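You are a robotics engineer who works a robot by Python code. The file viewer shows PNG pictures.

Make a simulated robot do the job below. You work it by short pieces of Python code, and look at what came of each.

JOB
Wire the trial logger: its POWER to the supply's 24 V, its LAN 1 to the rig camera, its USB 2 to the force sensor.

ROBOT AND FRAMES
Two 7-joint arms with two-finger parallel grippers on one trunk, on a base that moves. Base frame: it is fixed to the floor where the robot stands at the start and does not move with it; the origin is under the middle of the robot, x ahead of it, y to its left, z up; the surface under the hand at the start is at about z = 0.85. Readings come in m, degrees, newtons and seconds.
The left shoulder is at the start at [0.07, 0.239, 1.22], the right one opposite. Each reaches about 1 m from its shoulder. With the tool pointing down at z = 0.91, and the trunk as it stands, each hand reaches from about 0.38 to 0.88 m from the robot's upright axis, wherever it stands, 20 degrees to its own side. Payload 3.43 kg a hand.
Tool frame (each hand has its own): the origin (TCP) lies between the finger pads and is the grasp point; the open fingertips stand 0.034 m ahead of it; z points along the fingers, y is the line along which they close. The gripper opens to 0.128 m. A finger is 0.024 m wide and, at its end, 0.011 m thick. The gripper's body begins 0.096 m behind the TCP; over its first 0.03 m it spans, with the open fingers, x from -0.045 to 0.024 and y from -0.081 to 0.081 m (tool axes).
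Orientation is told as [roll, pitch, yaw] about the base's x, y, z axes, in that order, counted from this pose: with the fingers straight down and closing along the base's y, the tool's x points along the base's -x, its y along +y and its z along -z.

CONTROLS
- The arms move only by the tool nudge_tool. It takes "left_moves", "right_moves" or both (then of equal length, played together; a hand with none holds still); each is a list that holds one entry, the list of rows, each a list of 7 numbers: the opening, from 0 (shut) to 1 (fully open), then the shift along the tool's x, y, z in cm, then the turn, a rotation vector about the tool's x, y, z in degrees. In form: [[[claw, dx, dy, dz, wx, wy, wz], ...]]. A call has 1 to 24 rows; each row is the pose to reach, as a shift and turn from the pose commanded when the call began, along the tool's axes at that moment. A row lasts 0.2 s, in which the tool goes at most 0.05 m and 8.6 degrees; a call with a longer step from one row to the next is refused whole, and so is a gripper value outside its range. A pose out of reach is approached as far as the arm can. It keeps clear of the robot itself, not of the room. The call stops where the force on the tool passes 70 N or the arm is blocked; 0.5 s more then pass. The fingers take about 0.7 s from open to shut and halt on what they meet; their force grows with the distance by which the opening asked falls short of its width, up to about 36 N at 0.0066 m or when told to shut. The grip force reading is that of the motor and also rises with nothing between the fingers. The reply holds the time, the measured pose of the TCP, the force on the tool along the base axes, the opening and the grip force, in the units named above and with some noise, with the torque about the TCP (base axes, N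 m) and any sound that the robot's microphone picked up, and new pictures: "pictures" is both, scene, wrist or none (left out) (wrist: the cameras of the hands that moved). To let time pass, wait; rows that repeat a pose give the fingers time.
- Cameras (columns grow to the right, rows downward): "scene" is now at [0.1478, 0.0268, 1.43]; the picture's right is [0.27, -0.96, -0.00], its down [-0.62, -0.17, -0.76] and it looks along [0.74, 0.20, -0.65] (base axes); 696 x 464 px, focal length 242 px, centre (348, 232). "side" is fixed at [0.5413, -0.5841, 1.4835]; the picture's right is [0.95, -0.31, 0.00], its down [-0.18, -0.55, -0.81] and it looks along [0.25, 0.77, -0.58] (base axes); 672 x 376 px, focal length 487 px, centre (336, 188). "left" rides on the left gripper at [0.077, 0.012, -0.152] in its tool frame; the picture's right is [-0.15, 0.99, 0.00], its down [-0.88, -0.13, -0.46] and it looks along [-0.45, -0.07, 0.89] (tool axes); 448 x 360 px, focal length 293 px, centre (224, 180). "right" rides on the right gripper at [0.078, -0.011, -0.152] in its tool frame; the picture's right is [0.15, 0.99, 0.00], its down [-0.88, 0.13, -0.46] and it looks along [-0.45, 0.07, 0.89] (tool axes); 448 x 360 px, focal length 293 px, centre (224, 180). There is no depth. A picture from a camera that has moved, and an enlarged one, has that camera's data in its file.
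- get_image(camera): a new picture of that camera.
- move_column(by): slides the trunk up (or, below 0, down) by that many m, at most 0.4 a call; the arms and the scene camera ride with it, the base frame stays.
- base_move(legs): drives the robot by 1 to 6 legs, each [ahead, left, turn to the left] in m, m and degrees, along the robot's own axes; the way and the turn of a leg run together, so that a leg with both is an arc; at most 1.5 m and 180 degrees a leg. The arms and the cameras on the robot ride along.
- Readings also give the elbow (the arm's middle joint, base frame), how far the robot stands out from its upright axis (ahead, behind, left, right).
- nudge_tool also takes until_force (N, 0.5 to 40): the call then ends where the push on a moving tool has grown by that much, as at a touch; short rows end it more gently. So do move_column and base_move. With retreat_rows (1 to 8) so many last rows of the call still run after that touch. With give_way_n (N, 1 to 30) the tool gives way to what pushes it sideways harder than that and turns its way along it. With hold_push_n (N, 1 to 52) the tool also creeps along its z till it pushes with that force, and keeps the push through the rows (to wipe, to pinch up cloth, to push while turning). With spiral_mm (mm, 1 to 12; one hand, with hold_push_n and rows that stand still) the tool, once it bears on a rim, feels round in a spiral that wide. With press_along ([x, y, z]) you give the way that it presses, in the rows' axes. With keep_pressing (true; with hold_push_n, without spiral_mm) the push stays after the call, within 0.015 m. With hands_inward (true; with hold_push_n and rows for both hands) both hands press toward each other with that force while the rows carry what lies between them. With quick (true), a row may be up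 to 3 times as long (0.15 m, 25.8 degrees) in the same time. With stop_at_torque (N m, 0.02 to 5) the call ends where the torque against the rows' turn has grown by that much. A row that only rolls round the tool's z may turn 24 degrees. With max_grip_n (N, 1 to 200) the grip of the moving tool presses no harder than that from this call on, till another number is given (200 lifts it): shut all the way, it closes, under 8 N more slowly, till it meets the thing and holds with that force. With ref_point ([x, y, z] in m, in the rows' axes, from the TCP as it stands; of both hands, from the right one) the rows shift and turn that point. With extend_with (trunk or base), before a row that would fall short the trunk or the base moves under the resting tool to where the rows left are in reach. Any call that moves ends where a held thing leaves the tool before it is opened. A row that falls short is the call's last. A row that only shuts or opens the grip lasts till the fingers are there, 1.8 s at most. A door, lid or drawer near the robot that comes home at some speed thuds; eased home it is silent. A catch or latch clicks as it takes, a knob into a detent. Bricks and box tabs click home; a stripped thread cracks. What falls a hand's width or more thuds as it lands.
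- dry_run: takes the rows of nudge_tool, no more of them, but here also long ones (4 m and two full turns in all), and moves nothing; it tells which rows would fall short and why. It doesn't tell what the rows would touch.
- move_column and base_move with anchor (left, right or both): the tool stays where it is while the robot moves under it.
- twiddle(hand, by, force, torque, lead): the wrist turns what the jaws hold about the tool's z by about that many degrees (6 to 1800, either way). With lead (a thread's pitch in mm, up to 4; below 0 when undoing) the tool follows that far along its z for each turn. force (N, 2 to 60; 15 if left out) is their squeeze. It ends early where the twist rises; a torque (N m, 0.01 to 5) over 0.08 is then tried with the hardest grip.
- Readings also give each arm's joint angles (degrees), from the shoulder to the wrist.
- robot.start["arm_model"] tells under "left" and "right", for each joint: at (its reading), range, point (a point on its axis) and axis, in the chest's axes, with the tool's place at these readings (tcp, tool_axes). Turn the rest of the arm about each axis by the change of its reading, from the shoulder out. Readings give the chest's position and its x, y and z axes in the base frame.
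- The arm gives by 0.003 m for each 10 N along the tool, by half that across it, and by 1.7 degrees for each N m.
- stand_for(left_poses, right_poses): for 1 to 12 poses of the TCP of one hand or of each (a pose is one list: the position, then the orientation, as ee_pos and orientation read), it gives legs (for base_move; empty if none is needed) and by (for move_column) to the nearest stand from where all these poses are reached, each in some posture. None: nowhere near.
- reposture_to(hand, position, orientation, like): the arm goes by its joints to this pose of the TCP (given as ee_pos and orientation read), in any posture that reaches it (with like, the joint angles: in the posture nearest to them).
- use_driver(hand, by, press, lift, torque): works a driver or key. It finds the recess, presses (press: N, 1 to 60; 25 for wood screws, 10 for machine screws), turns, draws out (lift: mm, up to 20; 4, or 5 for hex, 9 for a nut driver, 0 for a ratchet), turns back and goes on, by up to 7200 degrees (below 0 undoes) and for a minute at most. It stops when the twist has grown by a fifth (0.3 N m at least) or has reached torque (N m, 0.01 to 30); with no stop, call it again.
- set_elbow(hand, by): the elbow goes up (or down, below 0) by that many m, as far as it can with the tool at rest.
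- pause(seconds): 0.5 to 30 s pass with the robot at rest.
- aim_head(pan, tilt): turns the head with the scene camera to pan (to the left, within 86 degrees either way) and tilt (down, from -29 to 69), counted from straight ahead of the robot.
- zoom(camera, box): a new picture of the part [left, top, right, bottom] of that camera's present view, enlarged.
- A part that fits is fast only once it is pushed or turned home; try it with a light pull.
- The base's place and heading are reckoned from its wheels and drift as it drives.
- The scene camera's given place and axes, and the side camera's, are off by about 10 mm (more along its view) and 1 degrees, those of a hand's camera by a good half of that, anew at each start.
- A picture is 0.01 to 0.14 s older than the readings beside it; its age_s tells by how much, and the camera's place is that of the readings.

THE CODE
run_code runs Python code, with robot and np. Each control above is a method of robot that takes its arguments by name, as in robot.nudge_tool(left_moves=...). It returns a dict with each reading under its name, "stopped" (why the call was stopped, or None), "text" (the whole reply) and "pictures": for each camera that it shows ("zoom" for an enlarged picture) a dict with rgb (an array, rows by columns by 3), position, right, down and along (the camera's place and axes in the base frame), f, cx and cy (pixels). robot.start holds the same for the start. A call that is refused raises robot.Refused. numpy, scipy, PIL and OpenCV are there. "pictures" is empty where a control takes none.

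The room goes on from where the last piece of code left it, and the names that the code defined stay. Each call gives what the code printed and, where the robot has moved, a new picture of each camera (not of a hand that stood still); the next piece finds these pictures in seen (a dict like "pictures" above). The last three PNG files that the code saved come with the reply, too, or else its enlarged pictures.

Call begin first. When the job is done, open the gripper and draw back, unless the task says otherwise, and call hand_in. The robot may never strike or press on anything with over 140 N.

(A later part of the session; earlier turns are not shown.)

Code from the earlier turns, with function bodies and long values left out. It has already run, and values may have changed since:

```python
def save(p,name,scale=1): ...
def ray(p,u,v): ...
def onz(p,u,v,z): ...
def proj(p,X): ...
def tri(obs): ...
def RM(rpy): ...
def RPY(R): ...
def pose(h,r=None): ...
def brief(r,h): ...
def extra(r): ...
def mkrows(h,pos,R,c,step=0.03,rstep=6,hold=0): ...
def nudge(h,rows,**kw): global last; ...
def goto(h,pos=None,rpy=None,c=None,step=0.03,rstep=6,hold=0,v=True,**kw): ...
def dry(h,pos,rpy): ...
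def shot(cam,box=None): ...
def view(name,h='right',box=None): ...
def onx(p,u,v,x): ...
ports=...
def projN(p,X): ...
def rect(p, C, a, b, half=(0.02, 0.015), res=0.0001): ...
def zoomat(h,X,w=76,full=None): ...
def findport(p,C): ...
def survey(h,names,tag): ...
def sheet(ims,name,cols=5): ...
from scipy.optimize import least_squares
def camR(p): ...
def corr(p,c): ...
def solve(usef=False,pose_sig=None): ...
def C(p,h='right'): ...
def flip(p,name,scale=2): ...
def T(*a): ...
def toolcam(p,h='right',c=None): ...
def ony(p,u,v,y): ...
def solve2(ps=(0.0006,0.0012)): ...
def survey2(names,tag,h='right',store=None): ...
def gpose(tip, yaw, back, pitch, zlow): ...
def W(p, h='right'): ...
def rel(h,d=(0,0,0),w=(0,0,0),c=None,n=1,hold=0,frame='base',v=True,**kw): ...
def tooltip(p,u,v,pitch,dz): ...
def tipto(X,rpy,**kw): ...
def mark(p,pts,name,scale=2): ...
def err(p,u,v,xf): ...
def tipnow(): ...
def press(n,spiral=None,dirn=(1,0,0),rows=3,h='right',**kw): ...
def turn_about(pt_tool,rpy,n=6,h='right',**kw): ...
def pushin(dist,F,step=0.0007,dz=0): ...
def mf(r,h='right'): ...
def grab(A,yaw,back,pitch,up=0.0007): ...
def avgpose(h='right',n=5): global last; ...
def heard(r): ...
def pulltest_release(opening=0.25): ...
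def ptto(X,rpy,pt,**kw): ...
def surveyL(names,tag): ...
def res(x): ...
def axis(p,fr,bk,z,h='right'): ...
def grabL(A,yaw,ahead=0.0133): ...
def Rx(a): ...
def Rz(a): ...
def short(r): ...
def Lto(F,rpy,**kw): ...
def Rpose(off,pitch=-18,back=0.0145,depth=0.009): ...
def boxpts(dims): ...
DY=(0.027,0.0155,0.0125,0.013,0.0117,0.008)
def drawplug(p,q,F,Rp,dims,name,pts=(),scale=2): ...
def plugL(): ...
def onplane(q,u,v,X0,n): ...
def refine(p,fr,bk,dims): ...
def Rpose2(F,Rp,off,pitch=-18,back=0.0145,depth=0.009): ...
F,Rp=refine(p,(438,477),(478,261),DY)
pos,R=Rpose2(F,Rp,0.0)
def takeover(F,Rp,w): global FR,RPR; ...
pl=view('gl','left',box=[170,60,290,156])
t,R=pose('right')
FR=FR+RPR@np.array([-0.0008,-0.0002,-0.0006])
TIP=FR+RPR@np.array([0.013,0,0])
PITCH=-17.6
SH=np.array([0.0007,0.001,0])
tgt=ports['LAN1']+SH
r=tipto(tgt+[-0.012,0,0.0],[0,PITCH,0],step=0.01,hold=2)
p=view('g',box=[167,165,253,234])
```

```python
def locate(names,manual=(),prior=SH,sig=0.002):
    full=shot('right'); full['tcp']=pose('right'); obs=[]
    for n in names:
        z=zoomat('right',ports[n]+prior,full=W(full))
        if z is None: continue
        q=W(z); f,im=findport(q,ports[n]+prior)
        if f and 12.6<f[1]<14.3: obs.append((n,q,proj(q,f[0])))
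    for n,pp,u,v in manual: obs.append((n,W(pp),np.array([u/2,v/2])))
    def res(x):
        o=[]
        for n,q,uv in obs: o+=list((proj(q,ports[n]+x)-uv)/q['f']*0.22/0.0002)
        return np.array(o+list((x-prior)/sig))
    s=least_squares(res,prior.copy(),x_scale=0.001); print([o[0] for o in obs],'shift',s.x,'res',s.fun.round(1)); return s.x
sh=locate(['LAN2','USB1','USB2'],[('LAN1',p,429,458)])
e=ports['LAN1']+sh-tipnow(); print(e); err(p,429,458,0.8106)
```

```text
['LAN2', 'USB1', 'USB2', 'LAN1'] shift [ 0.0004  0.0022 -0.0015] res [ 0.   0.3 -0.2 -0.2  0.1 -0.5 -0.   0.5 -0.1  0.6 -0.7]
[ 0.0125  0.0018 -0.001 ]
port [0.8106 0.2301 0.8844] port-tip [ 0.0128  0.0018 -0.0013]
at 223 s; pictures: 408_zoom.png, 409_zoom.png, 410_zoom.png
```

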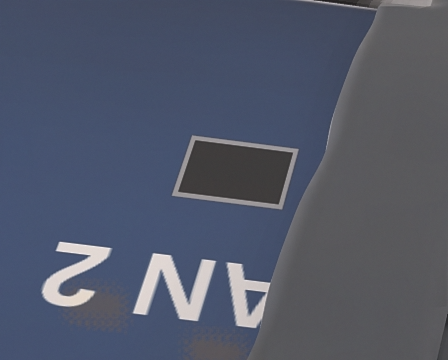

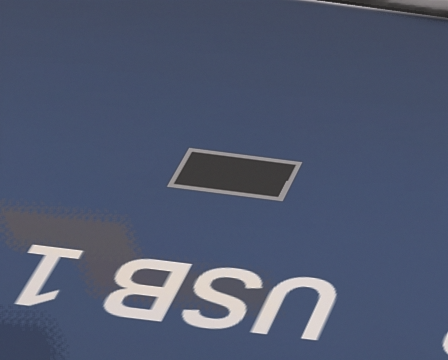

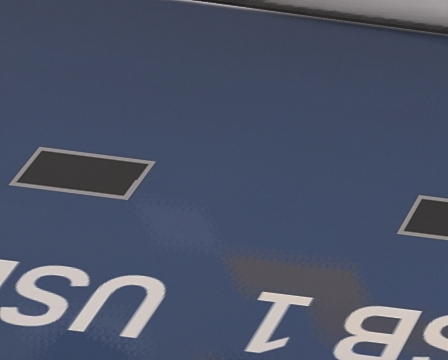

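```python
rel('right',e-[0.0025,0,0],n=4,hold=2,v=False)
sh=locate(['LAN2','USB1','USB2'],prior=sh); e=ports['LAN1']+sh-tipnow(); print(e)
p=view('g',box=[172,165,248,226]); drawplug(p,toolcam(p),FR,RPR,DY,'a.png',[proj(W(p),ports['LAN1']+sh),proj(toolcam(p),TIP)])
```

```text
['LAN2', 'USB1'] shift [ 0.0026  0.0019 -0.0003] res [ 0.2  0.3 -0.1 -0.4  1.1 -0.2  0.6]
[ 0.002   0.0007 -0.0007]
at 224 s; pictures: scene, right, side, a.png
```

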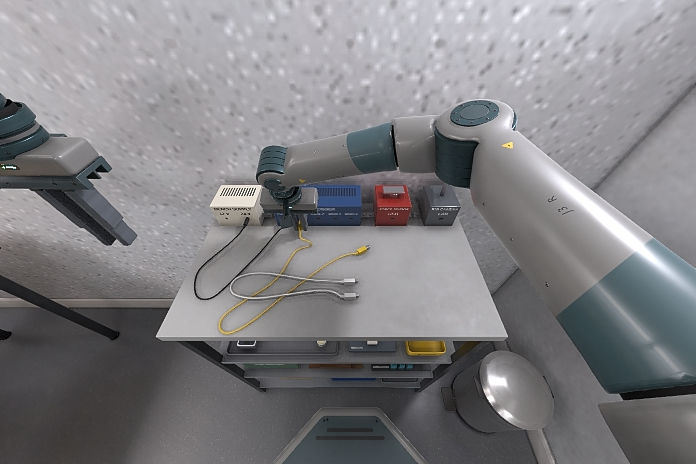

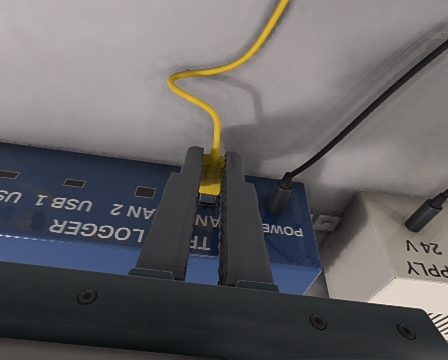

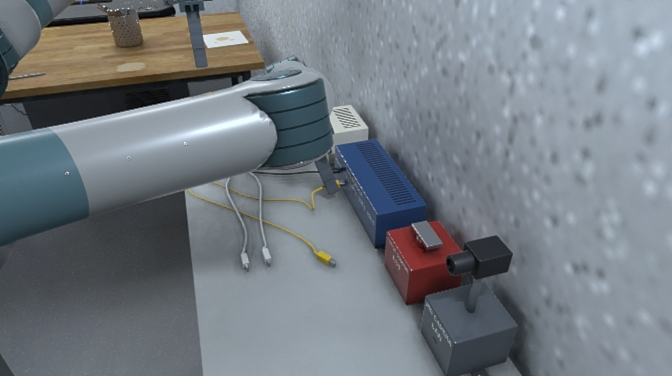

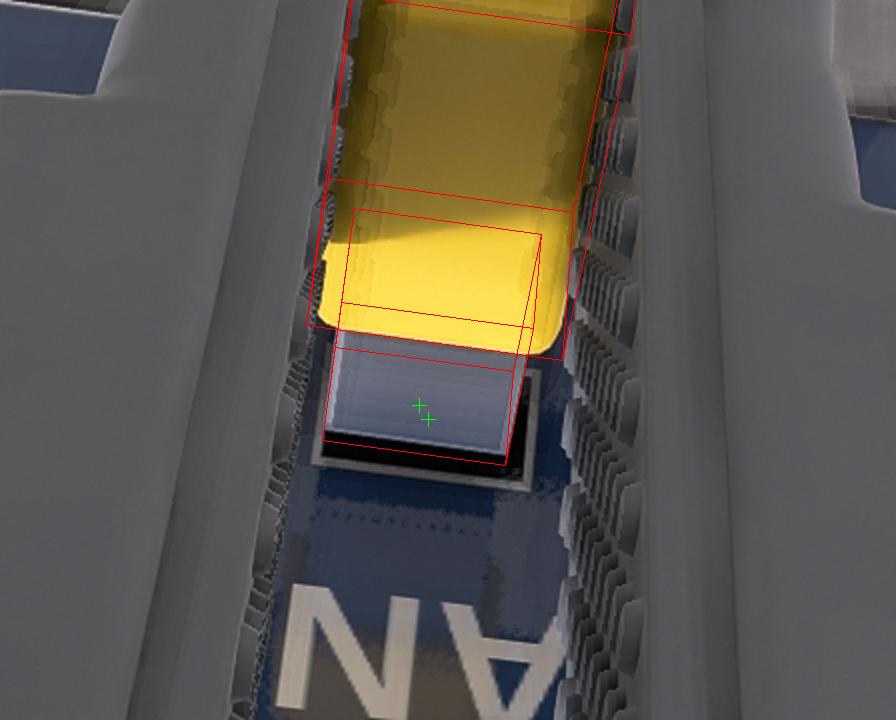

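```python
rel('right',[0,0.0006,-0.0005],n=1,hold=1,v=False)
r=pushin(0.0168,14)
p=view('g',box=[172,165,248,226]); save(p,'a.png',2)
```

```text
right t 229.6 pos [0.7827, 0.2298, 0.9092] ori [0.0, -16.8, 0.0] F [-12.8, -1.9, -0.3] T [-0.03, 0.37, -0.07] w 0.0137 gf 36.2 stop None
  >> right joints allow a turn about the tool's z of: [300.0, -70.0]
tip [0.8206 0.2298 0.8843]
at 230 s; pictures: scene, right, side, a.png
```

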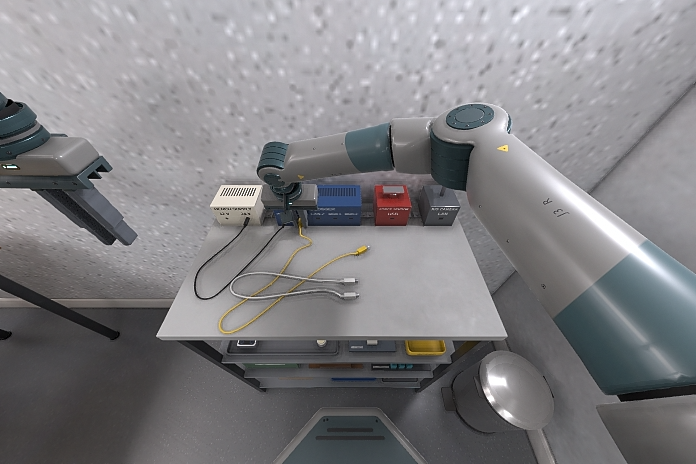

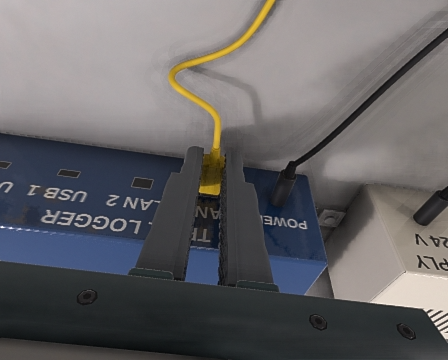

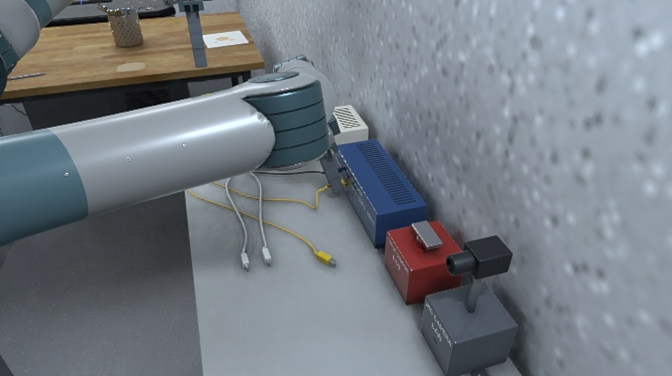

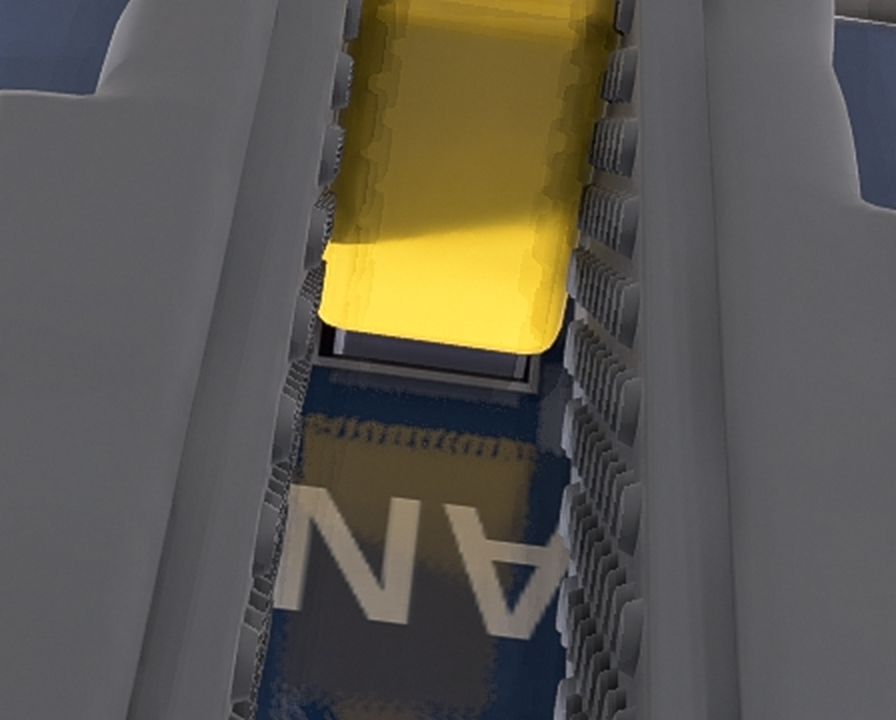

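```python
r=pushin(0.006,14)
p=view('g',box=[172,165,248,226]); save(p,'a.png',2)
```

```text
right t 231.6 pos [0.7862, 0.2311, 0.9087] ori [-0.2, -16.6, 0.1] F [-16.0, -3.1, 0.4] T [-0.08, 0.43, -0.06] w 0.0137 gf 35.6 stop None
  >> right joints allow a turn about the tool's z of: [300.0, -70.0]
  >> heard: snap
tip [0.8241 0.2311 0.8837]
at 232 s; pictures: scene, right, side, a.png
```

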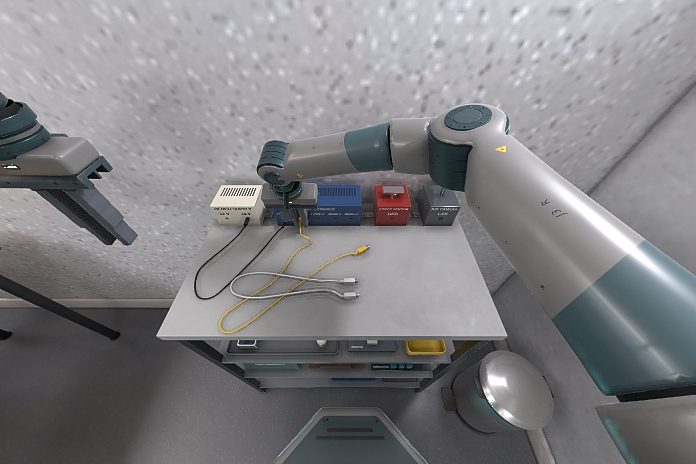

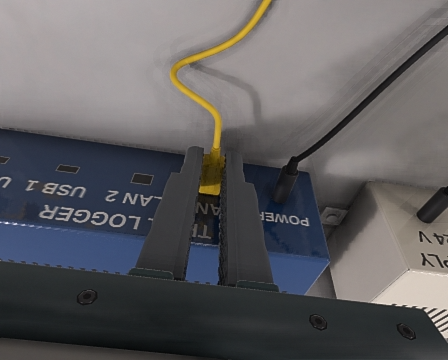

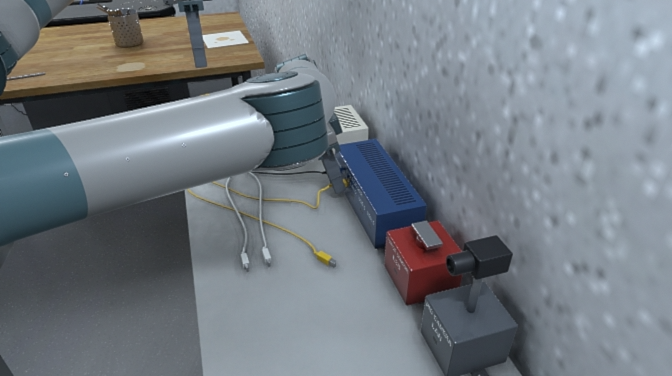

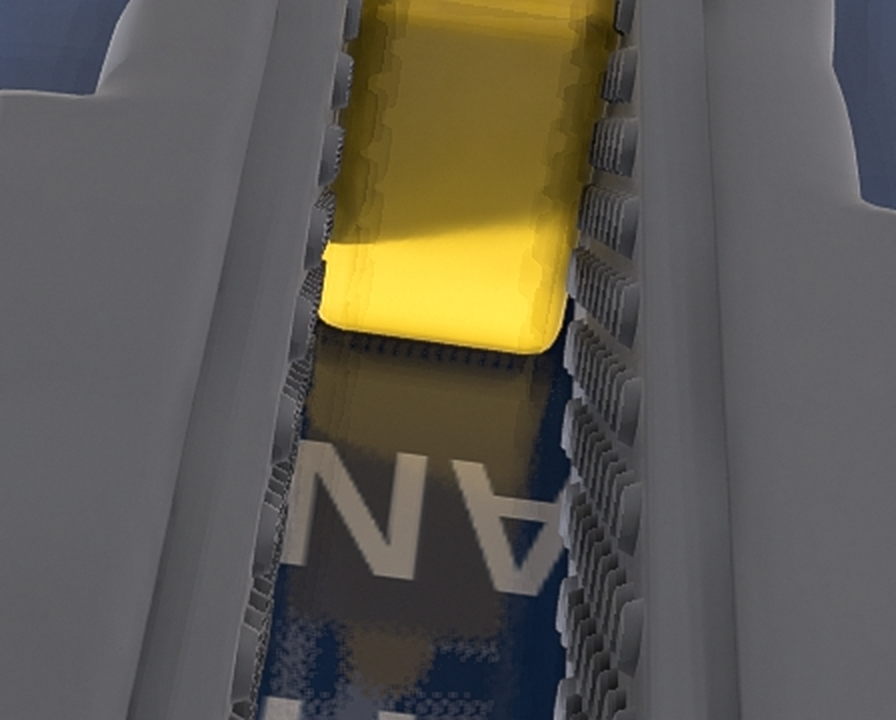

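```python
pulltest_release(0.22)
rel('right',[-0.02,0,0.055],n=5,hold=1,v=False)
p=view('g'); save(shot('right',[150,80,290,192]),'b.png',2)
r=goto('right',[0.68,0.08,1.03],[0,-10,0],v=False); short(r)
r=goto('right',[0.60,-0.20,1.05],[0,0,0],v=False); short(r)
pos,R=gpose([0.7195,0.0415],-57,-0.0135,0,0.875)
r=goto('left',[0.66,0.20,1.03],[0,0,-25],c=0.16,v=False); short(r)
r=goto('left',pos+[0,0,0.04],R,v=False); short(r)
r=goto('left',pos,R,hold=2)
p=view('g','left',box=[180,80,290,168]); save(p,'a.png',2)
```

```text
[-8.71 -1.21  0.01] [0.8241 0.2311 0.8838] []
[-0.66  0.18 -0.04] [0.8241 0.2312 0.8839] []
[2.68 0.71 0.16] [0.8241 0.2312 0.8839] []
[2.9  0.4  0.22]
right t 238.2 pos [0.7855, 0.231, 0.9105] ori [-0.1, -18.0, 0.1] F [0.6, 0.5, -0.3] T [0.0, 0.01, 0.01] w 0.0275 gf 0.1 stop None
left t 251.5 pos [0.7278, 0.0293, 0.9102] ori [0.1, 0.0, -56.9] F [-0.7, 0.1, -1.0] T [-0.01, 0.01, -0.02] w 0.021 gf 0.1 stop None
  >> left_mean force: [0.25, -0.04, -0.54]
  >> right_mean force: [0.23, -0.16, -0.18]
  >> left joints allow a turn about the tool's z of: [10.0, -340.0]
at 252 s; pictures: scene, right, left, side, b.png, a.png
```

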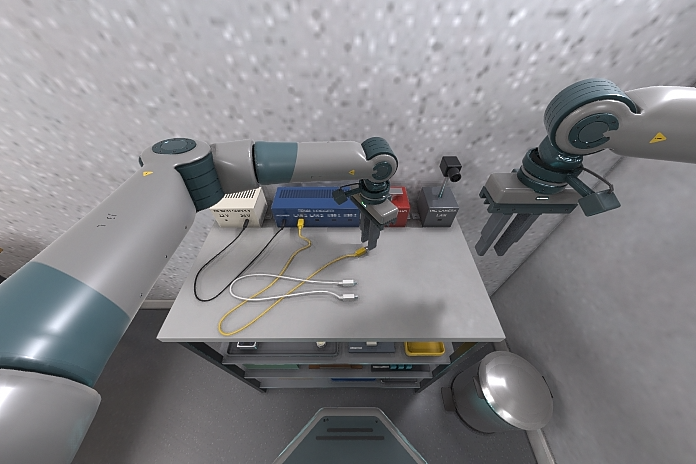

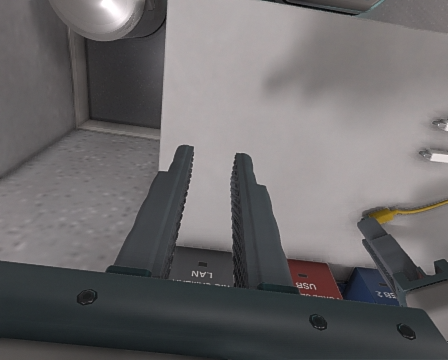

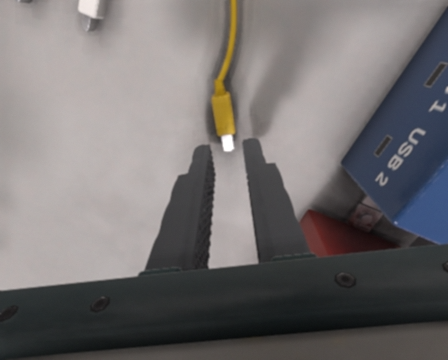

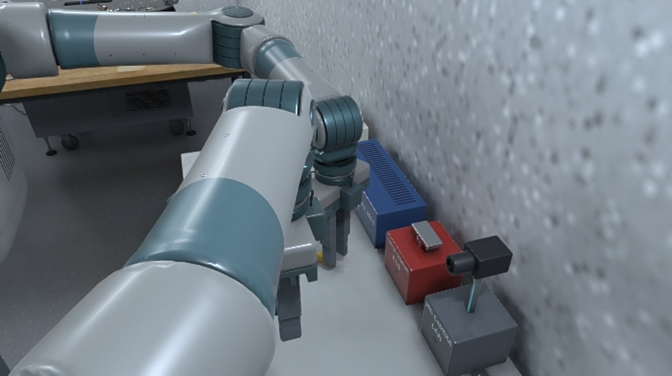

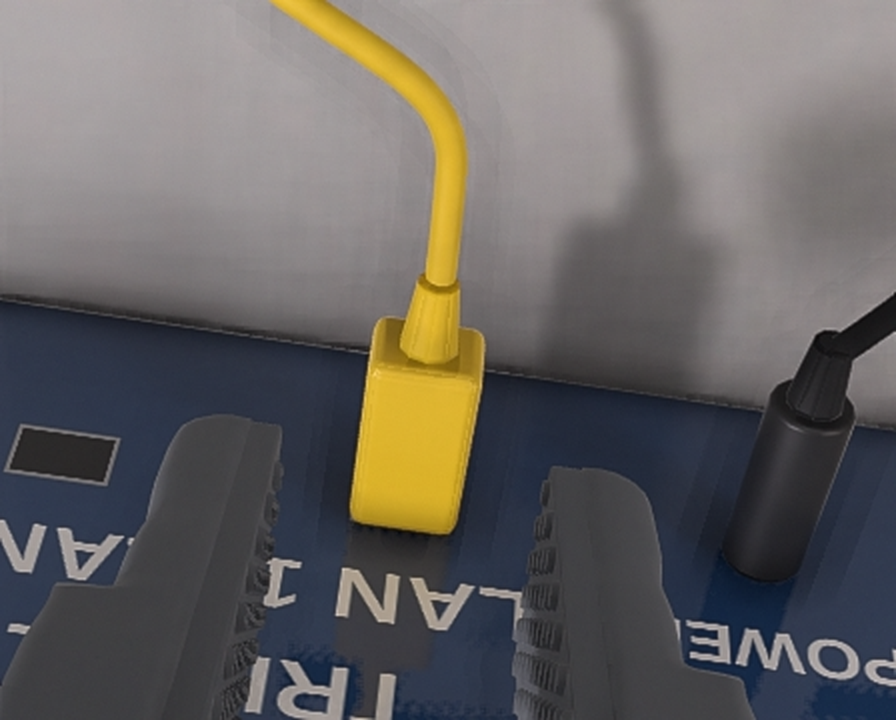

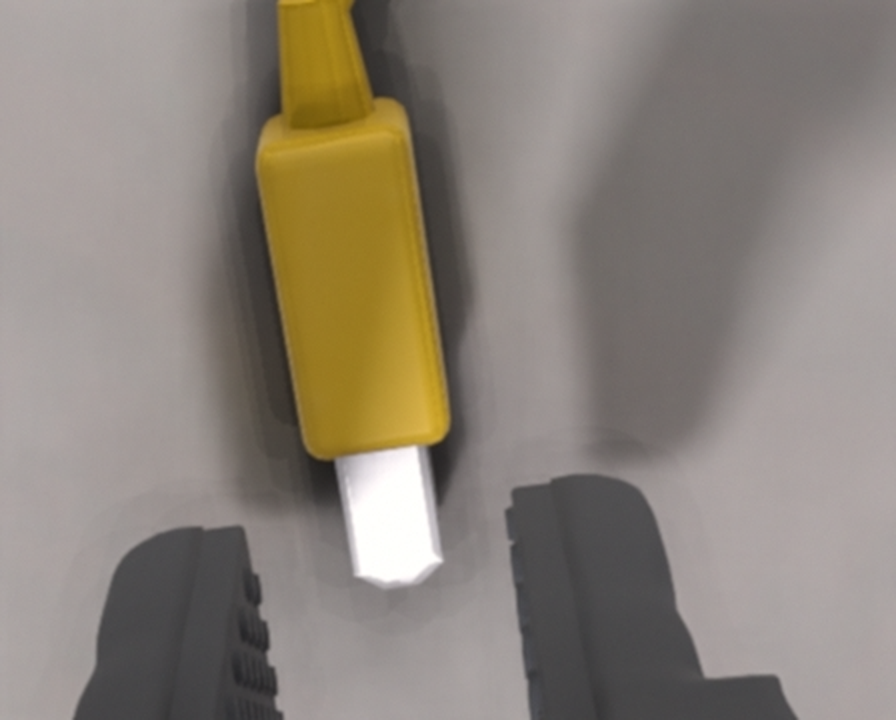

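```python
A,B,yaw=axis(p,(380,451),(331,142),0.864,'left')
grabL(A,yaw)
p=view('g','left',box=[180,90,290,178]); save(p,'a.png',2)
r=rel('left',c=0.0,hold=2,max_grip_n=30,v=False); brief(r,'left')
r=rel('left',[0,0,0.04],n=5,hold=1,v=False)
p=view('g','left',box=[180,90,290,178]); save(p,'b.png',2)
```

```text
[0.7214 0.04   0.864 ] [0.7066 0.0623 0.864 ] -56.39088659340409 0.026792505122099665
left t 253.1 pos [0.728, 0.0299, 0.8903] ori [0.1, 0.0, -56.4] F [-0.5, -0.1, -0.3] T [0.01, -0.01, 0.0] w 0.021 gf 0.1 stop None
left t 255.5 pos [0.7285, 0.0295, 0.8842] ori [0.1, 0.0, -56.4] F [-0.2, 0.2, 0.4] T [-0.03, 0.0, 0.01] w 0.021 gf 0.0 stop stopped in row 10 (left hand): the force on the tool changed by as much as was asked; the commanded pose now lies on the row's line, as far along as the tool got
left t 256.9 pos [0.7288, 0.0301, 0.8856] ori [0.0, 0.2, -56.4] F [0.1, 0.8, 0.3] T [0.0, 0.05, 0.0] w 0.0069 gf 28.6 stop None
at 258 s; pictures: scene, left, side, a.png, b.png
```

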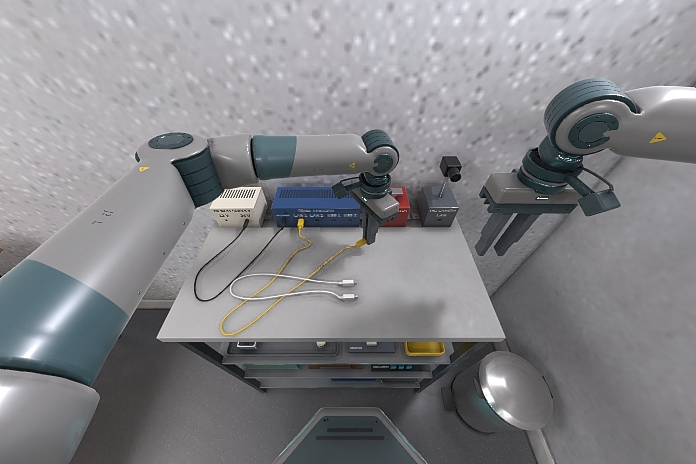

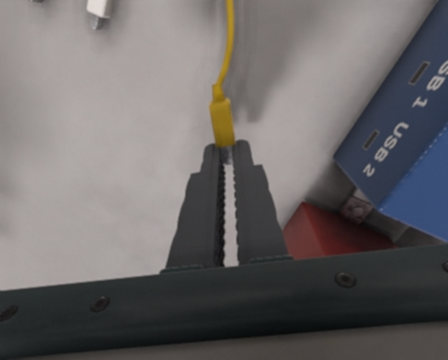

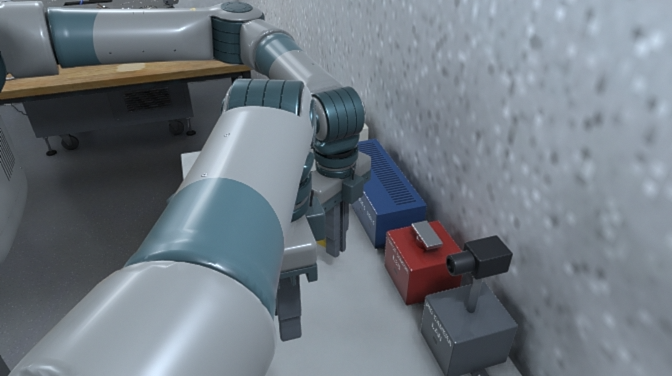

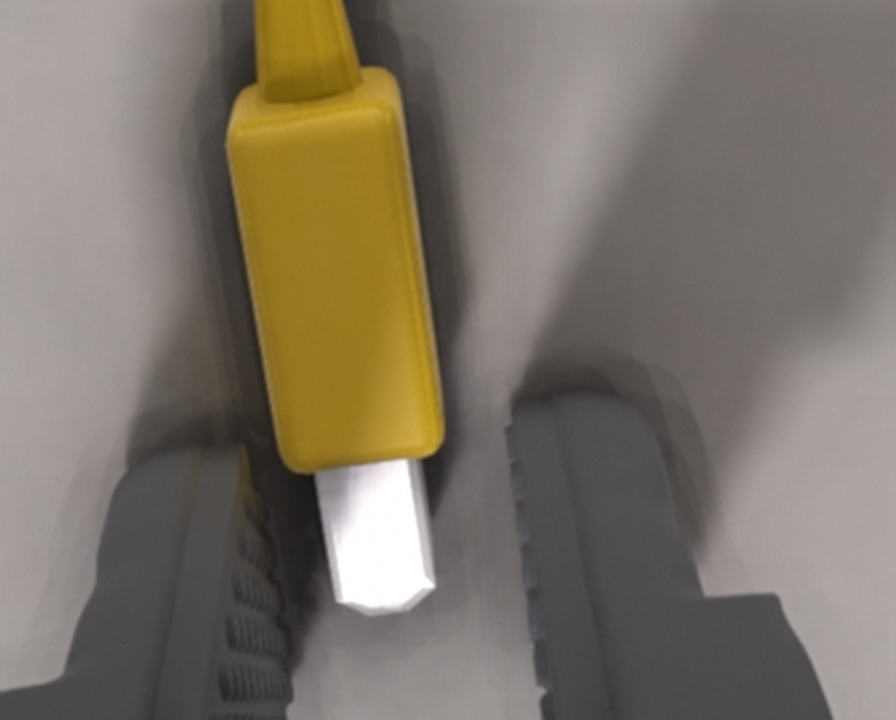

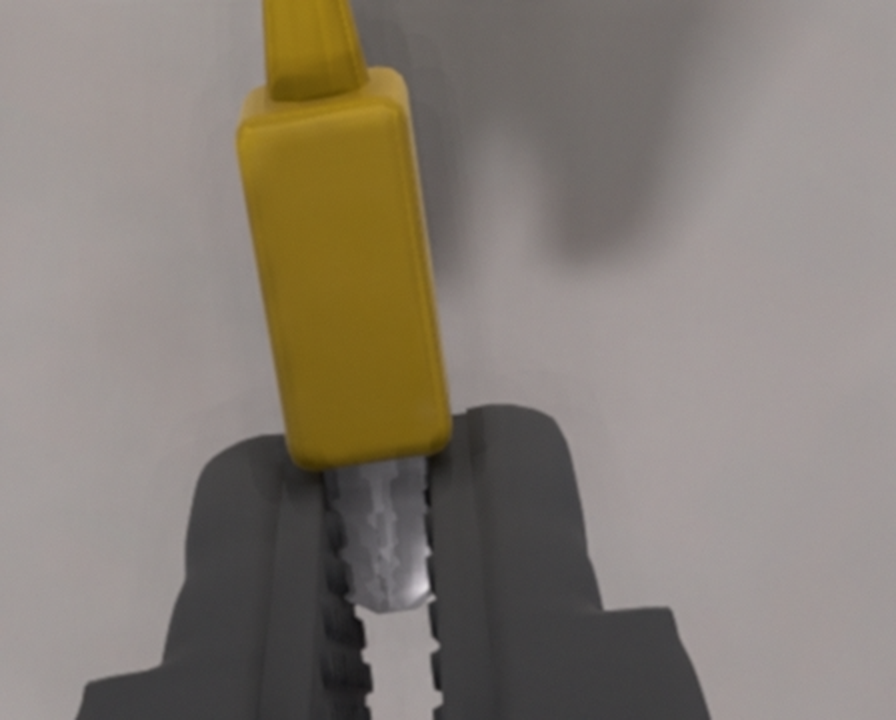

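```python
HF=np.array([0.71,0.03,0.93])
Lto([0.715,0.035,0.92],[-15,0,-30],step=0.015,rstep=5)
r=Lto(HF,[-45,0,0],step=0.015,rstep=5,hold=2); brief(r,'left')
pos,R=Rpose(0.10,pitch=-20); r=goto('right',pos,R,c=0.25,v=False); short(r)
pos,R=Rpose(0.03,pitch=-20); r=goto('right',pos,R,step=0.015,hold=2,v=False); short(r); brief(r,'right')
p=view('g',box=[160,105,270,193]); F,Rp=plugL(); drawplug(p,W(p),F,Rp,DY,'a.png')
```

```text
left t 262.9 pos [0.7232, 0.0502, 0.9498] ori [-45.4, 0.2, -0.1] F [0.0, -0.1, -0.4] T [0.0, -0.01, 0.0] w 0.0069 gf 29.1 stop None
right t 267.5 pos [0.682, -0.0043, 0.9694] ori [46.4, -13.8, -14.6] F [0.3, 0.3, 0.1] T [0.0, 0.01, -0.01] w 0.0317 gf 0.1 stop None
at 268 s; pictures: scene, right, left, side, a.png
```

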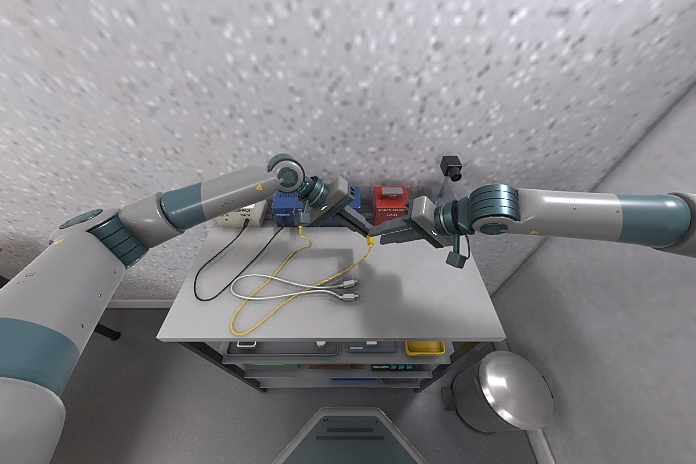

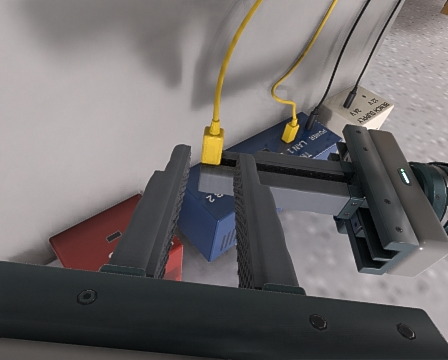

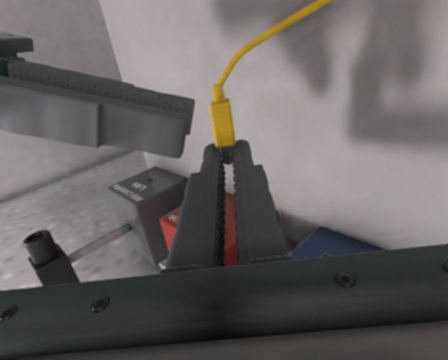

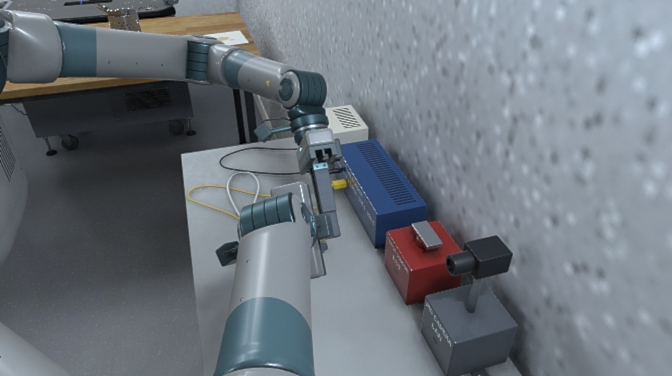

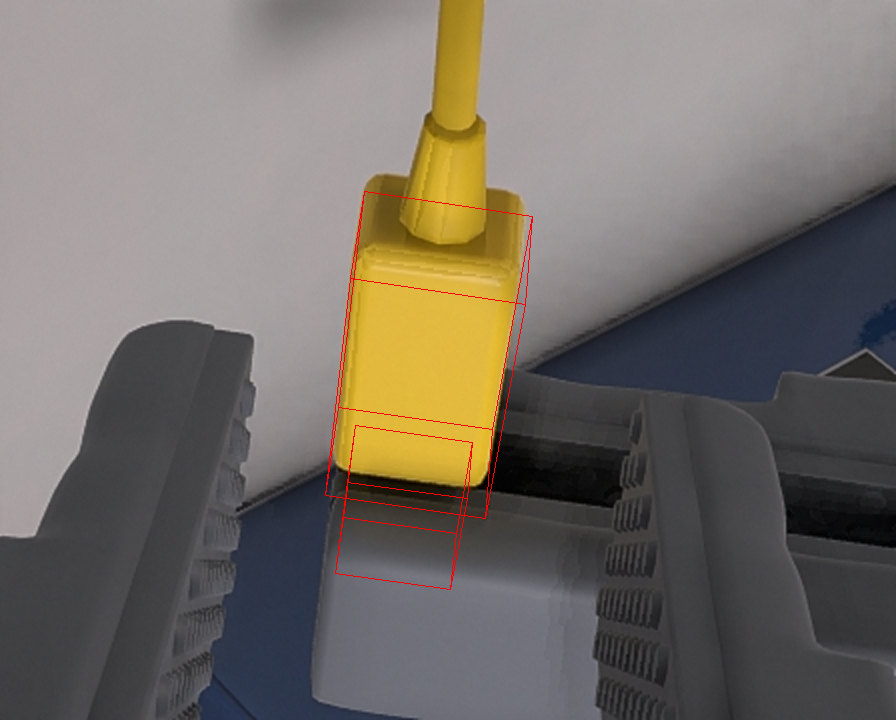

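```python
F,Rp=refine(p,(410,479),(438,266),DY)
pos,R=Rpose2(F,Rp,0.0,pitch=-20,back=0.0135,depth=0.0095); r=goto('right',pos,R,step=0.005,hold=2,until_force=4,v=False); short(r); brief(r,'right'); brief(r,'left')
p=view('g',box=[160,115,270,203]); drawplug(p,W(p),F,Rp,DY,'a.png')
save(shot('left',[170,80,290,176]),'b.png',2)
```

```text
[-0.0031  0.     -0.    ] [-0.0293 -0.0004  0.    ] 0.8794546769841588 0.026137715897887933
right t 269.8 pos [0.6837, 0.0142, 0.9459] ori [46.5, -14.3, -14.1] F [-0.4, -0.9, -0.1] T [-0.02, 0.0, 0.01] w 0.0317 gf 0.1 stop None
left t 269.8 pos [0.7231, 0.0506, 0.95] ori [-45.4, 0.2, -0.1] F [-0.8, -0.5, -0.7] T [0.02, -0.02, 0.0] w 0.0069 gf 28.5 stop None
at 270 s; pictures: scene, right, side, a.png, b.png
```

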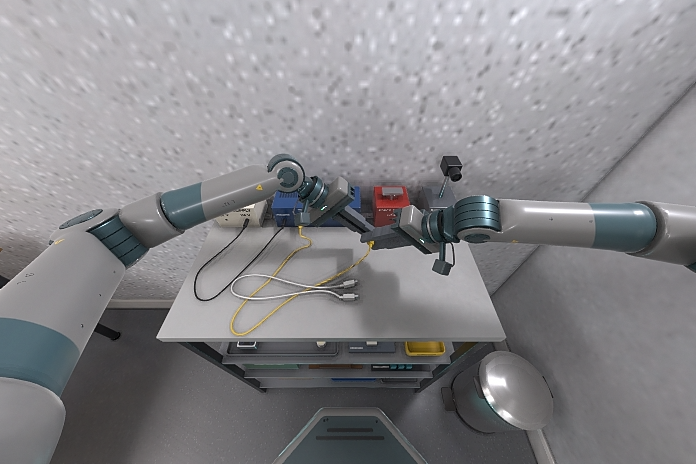

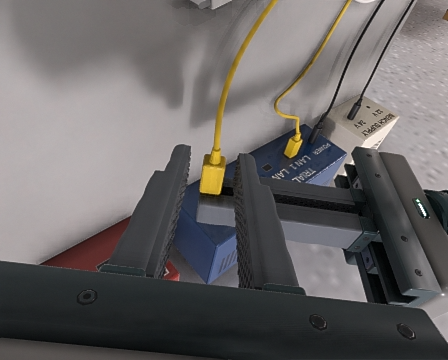

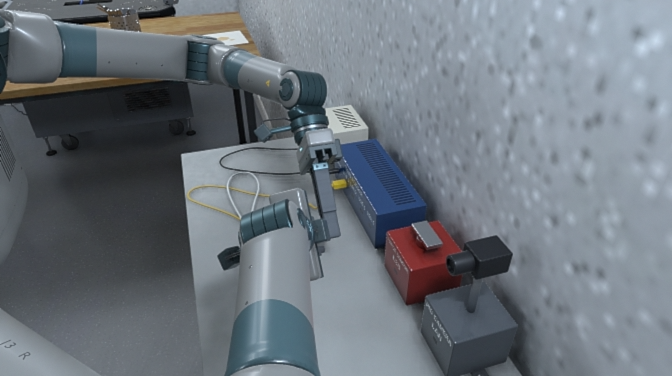

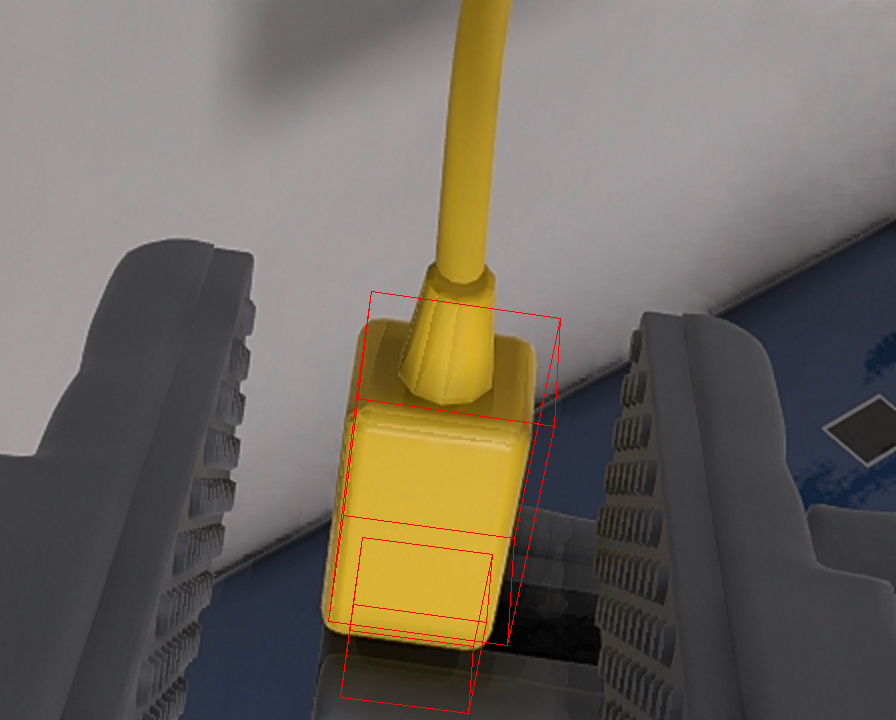

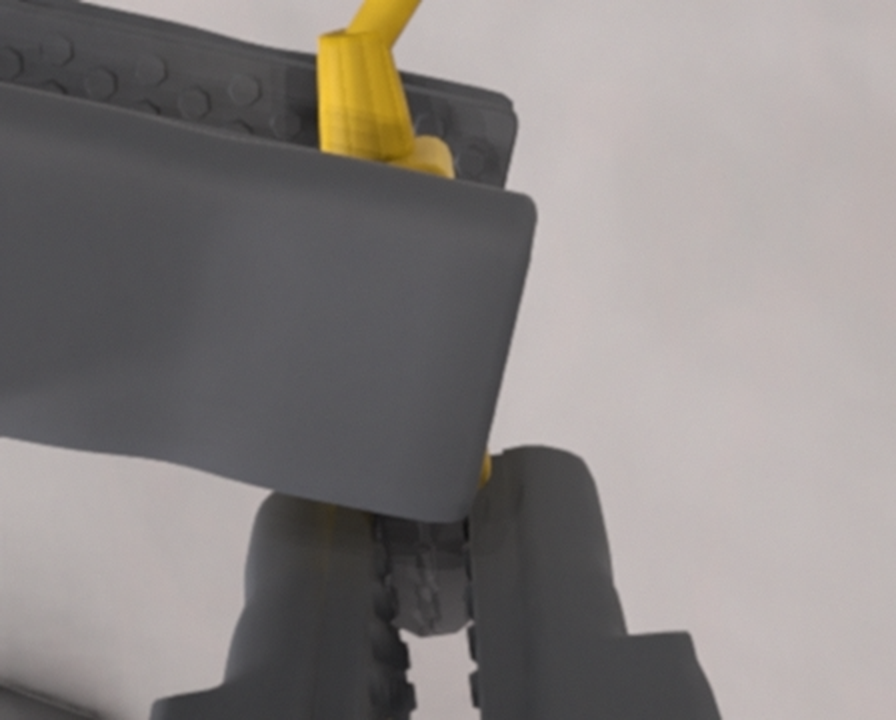

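```python
FR1=FR.copy(); print(FR1)
takeover(F,Rp,0.0155)
p=view('g',box=[160,125,270,213]); drawplug(p,toolcam(p),FR,RPR,DY,'a.png')
pl=view('gl','left',box=[170,60,290,156]); t,R=pose('right'); drawplug(pl,W(pl,'left'),t+R@FR,R@RPR,DY,'b.png',[proj(W(pl,'left'),t+R@np.array([sx*0.012,0.0075+0.004,0.034])) for sx in(-1,1)])
```

```text
[-0.0168  0.0001  0.0308]
right t 271.5 pos [0.6825, 0.0141, 0.9479] ori [46.3, -14.6, -13.7] F [-0.8, -0.4, -0.2] T [-0.01, -0.01, 0.0] w 0.0142 gf 36.1 stop None
left t 271.5 pos [0.7217, 0.0502, 0.9493] ori [-45.4, 0.2, -0.1] F [0.5, 0.6, 0.2] T [0.03, -0.01, -0.04] w 0.0069 gf 29.1 stop None
right t 273.2 pos [0.682, 0.0148, 0.9464] ori [46.3, -14.6, -13.7] F [-0.5, 0.2, -0.1] T [0.02, 0.02, 0.0] w 0.0142 gf 35.9 stop None
[-0.0148  0.0001  0.031 ] [ -0.2123 -19.9738   0.1737]
at 275 s; pictures: scene, right, left, side, a.png, b.png
```

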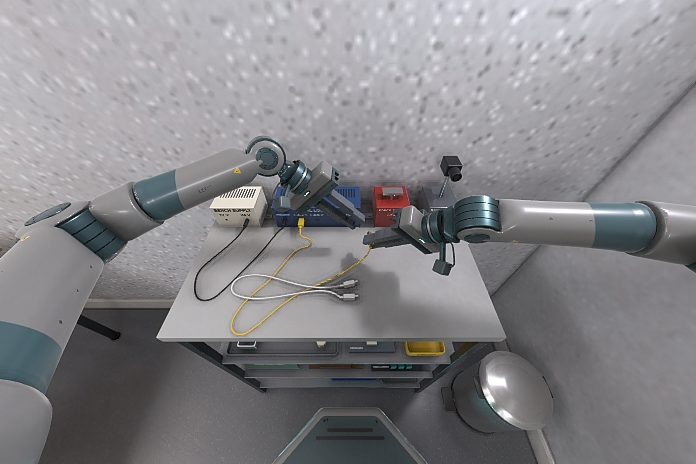

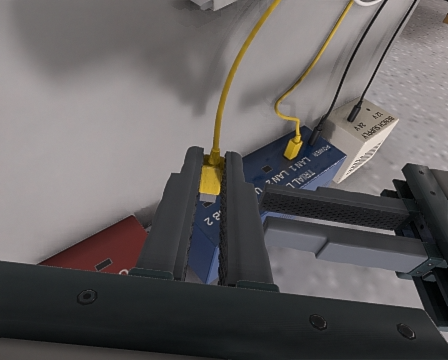

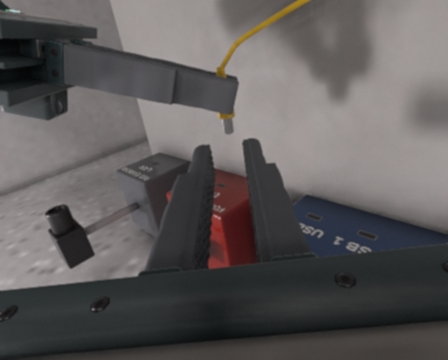

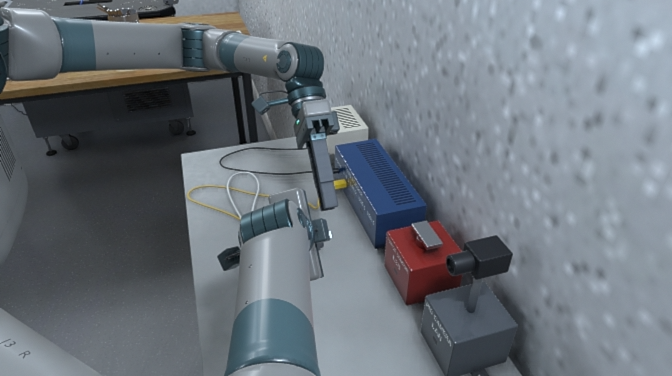

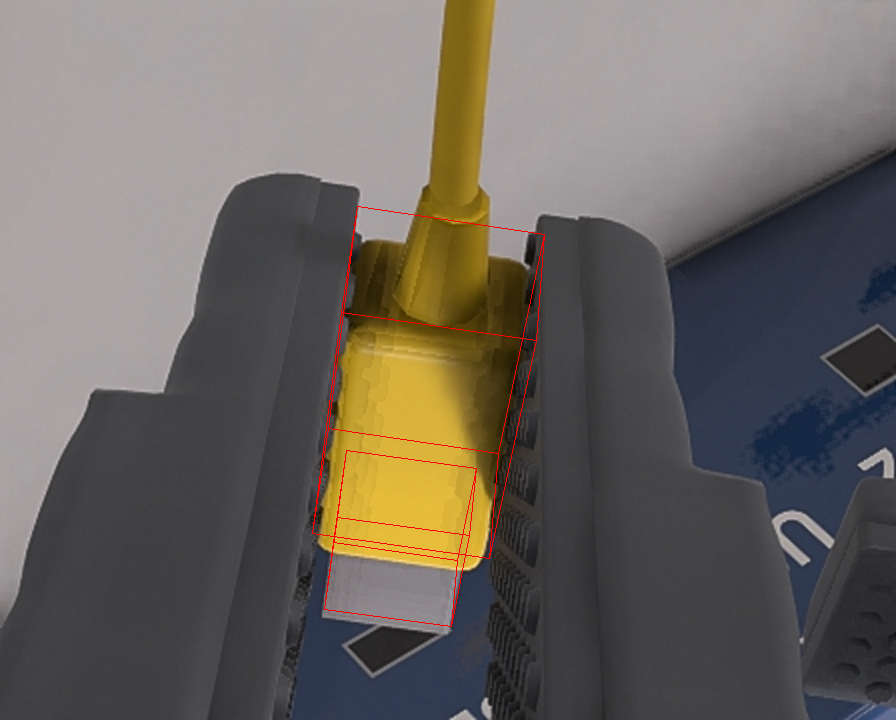

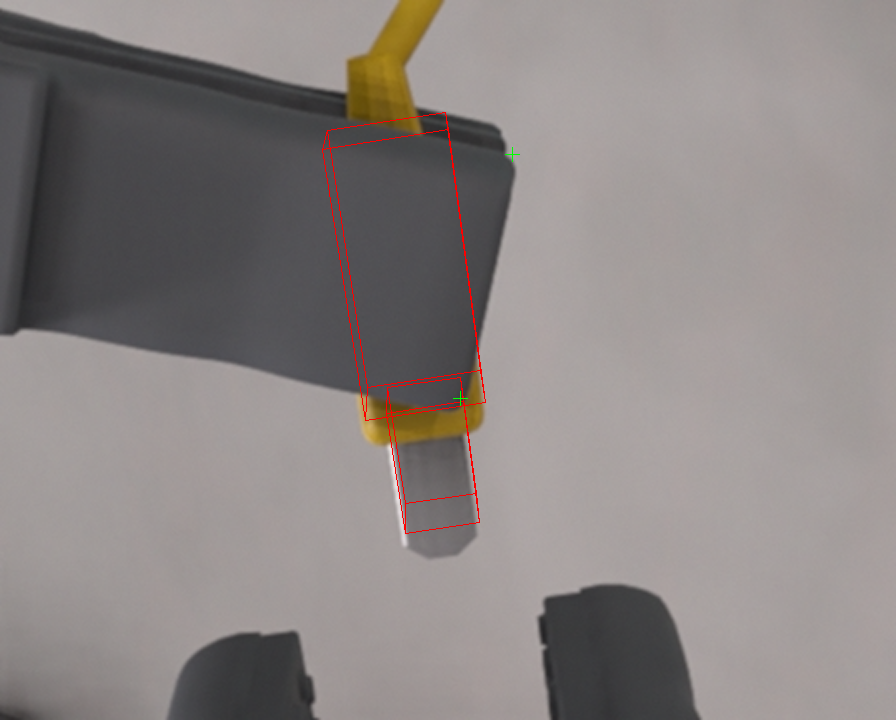

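```python
def fitplug(p,uvR,ptR,pl,uvL,ptL):
    global FR,TIP
    t,R=pose('right'); qr=toolcam(p); ql=W(pl,'left')
    def res(x):
        f=FR+RPR@x
        return np.concatenate([(proj(qr,f+RPR@np.array(ptR))-np.array(uvR)/2)/qr['f']*0.2/0.0002,(proj(ql,t+R@(f+RPR@np.array(ptL)))-np.array(uvL)/2)/ql['f']*0.24/0.0006])
    s=least_squares(res,np.zeros(3),x_scale=0.001); print(s.x,s.fun.round(1)); FR=FR+RPR@s.x; print(FR)
fitplug(p,(386,624),(0.011,0,0.004),pl,(439,551),(0.013,0.00585,0))
TIP=FR+RPR@np.array([0.013,0,0]); PITCH=-20
r=goto('left',[0.66,0.30,1.08],[-25,0,0],v=False); short(r)
r=goto('left',[0.56,0.48,1.12],[0,0,0],v=False); short(r)
tgt=ports['CAM']+[0.0005,0.002,0]
r=tipto([0.73,-0.05,0.915],[20,PITCH,-5],step=0.012,rstep=5,v=False); short(r); brief(r,'right')
r=tipto(tgt+[-0.06,0,0.005],[0,PITCH,0],step=0.012,rstep=5,hold=2,v=False); short(r); brief(r,'right'); print(r['right_elbow'])
p=view('g',box=[167,165,253,234]); drawplug(p,toolcam(p),FR,RPR,DY,'a.png',[proj(W(p),tgt),proj(toolcam(p),TIP)])
```

```text
[ 0.0023 -0.0001  0.0005] [ 0.   0.2  0.3 -0.3]
[-0.0172  0.      0.0313]
right t 282.1 pos [0.6887, -0.0591, 0.9359] ori [20.1, -20.0, -5.3] F [-1.2, 0.4, 0.1] T [-0.02, -0.03, -0.02] w 0.0142 gf 36.2 stop None
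right t 285.3 pos [0.7144, -0.1915, 0.9131] ori [0.1, -20.1, 0.1] F [0.0, 0.8, -1.0] T [0.07, -0.02, -0.03] w 0.0142 gf 36.4 stop None
[0.4876, -0.4858, 1.2259]
at 285 s; pictures: scene, right, left, side, a.png
```

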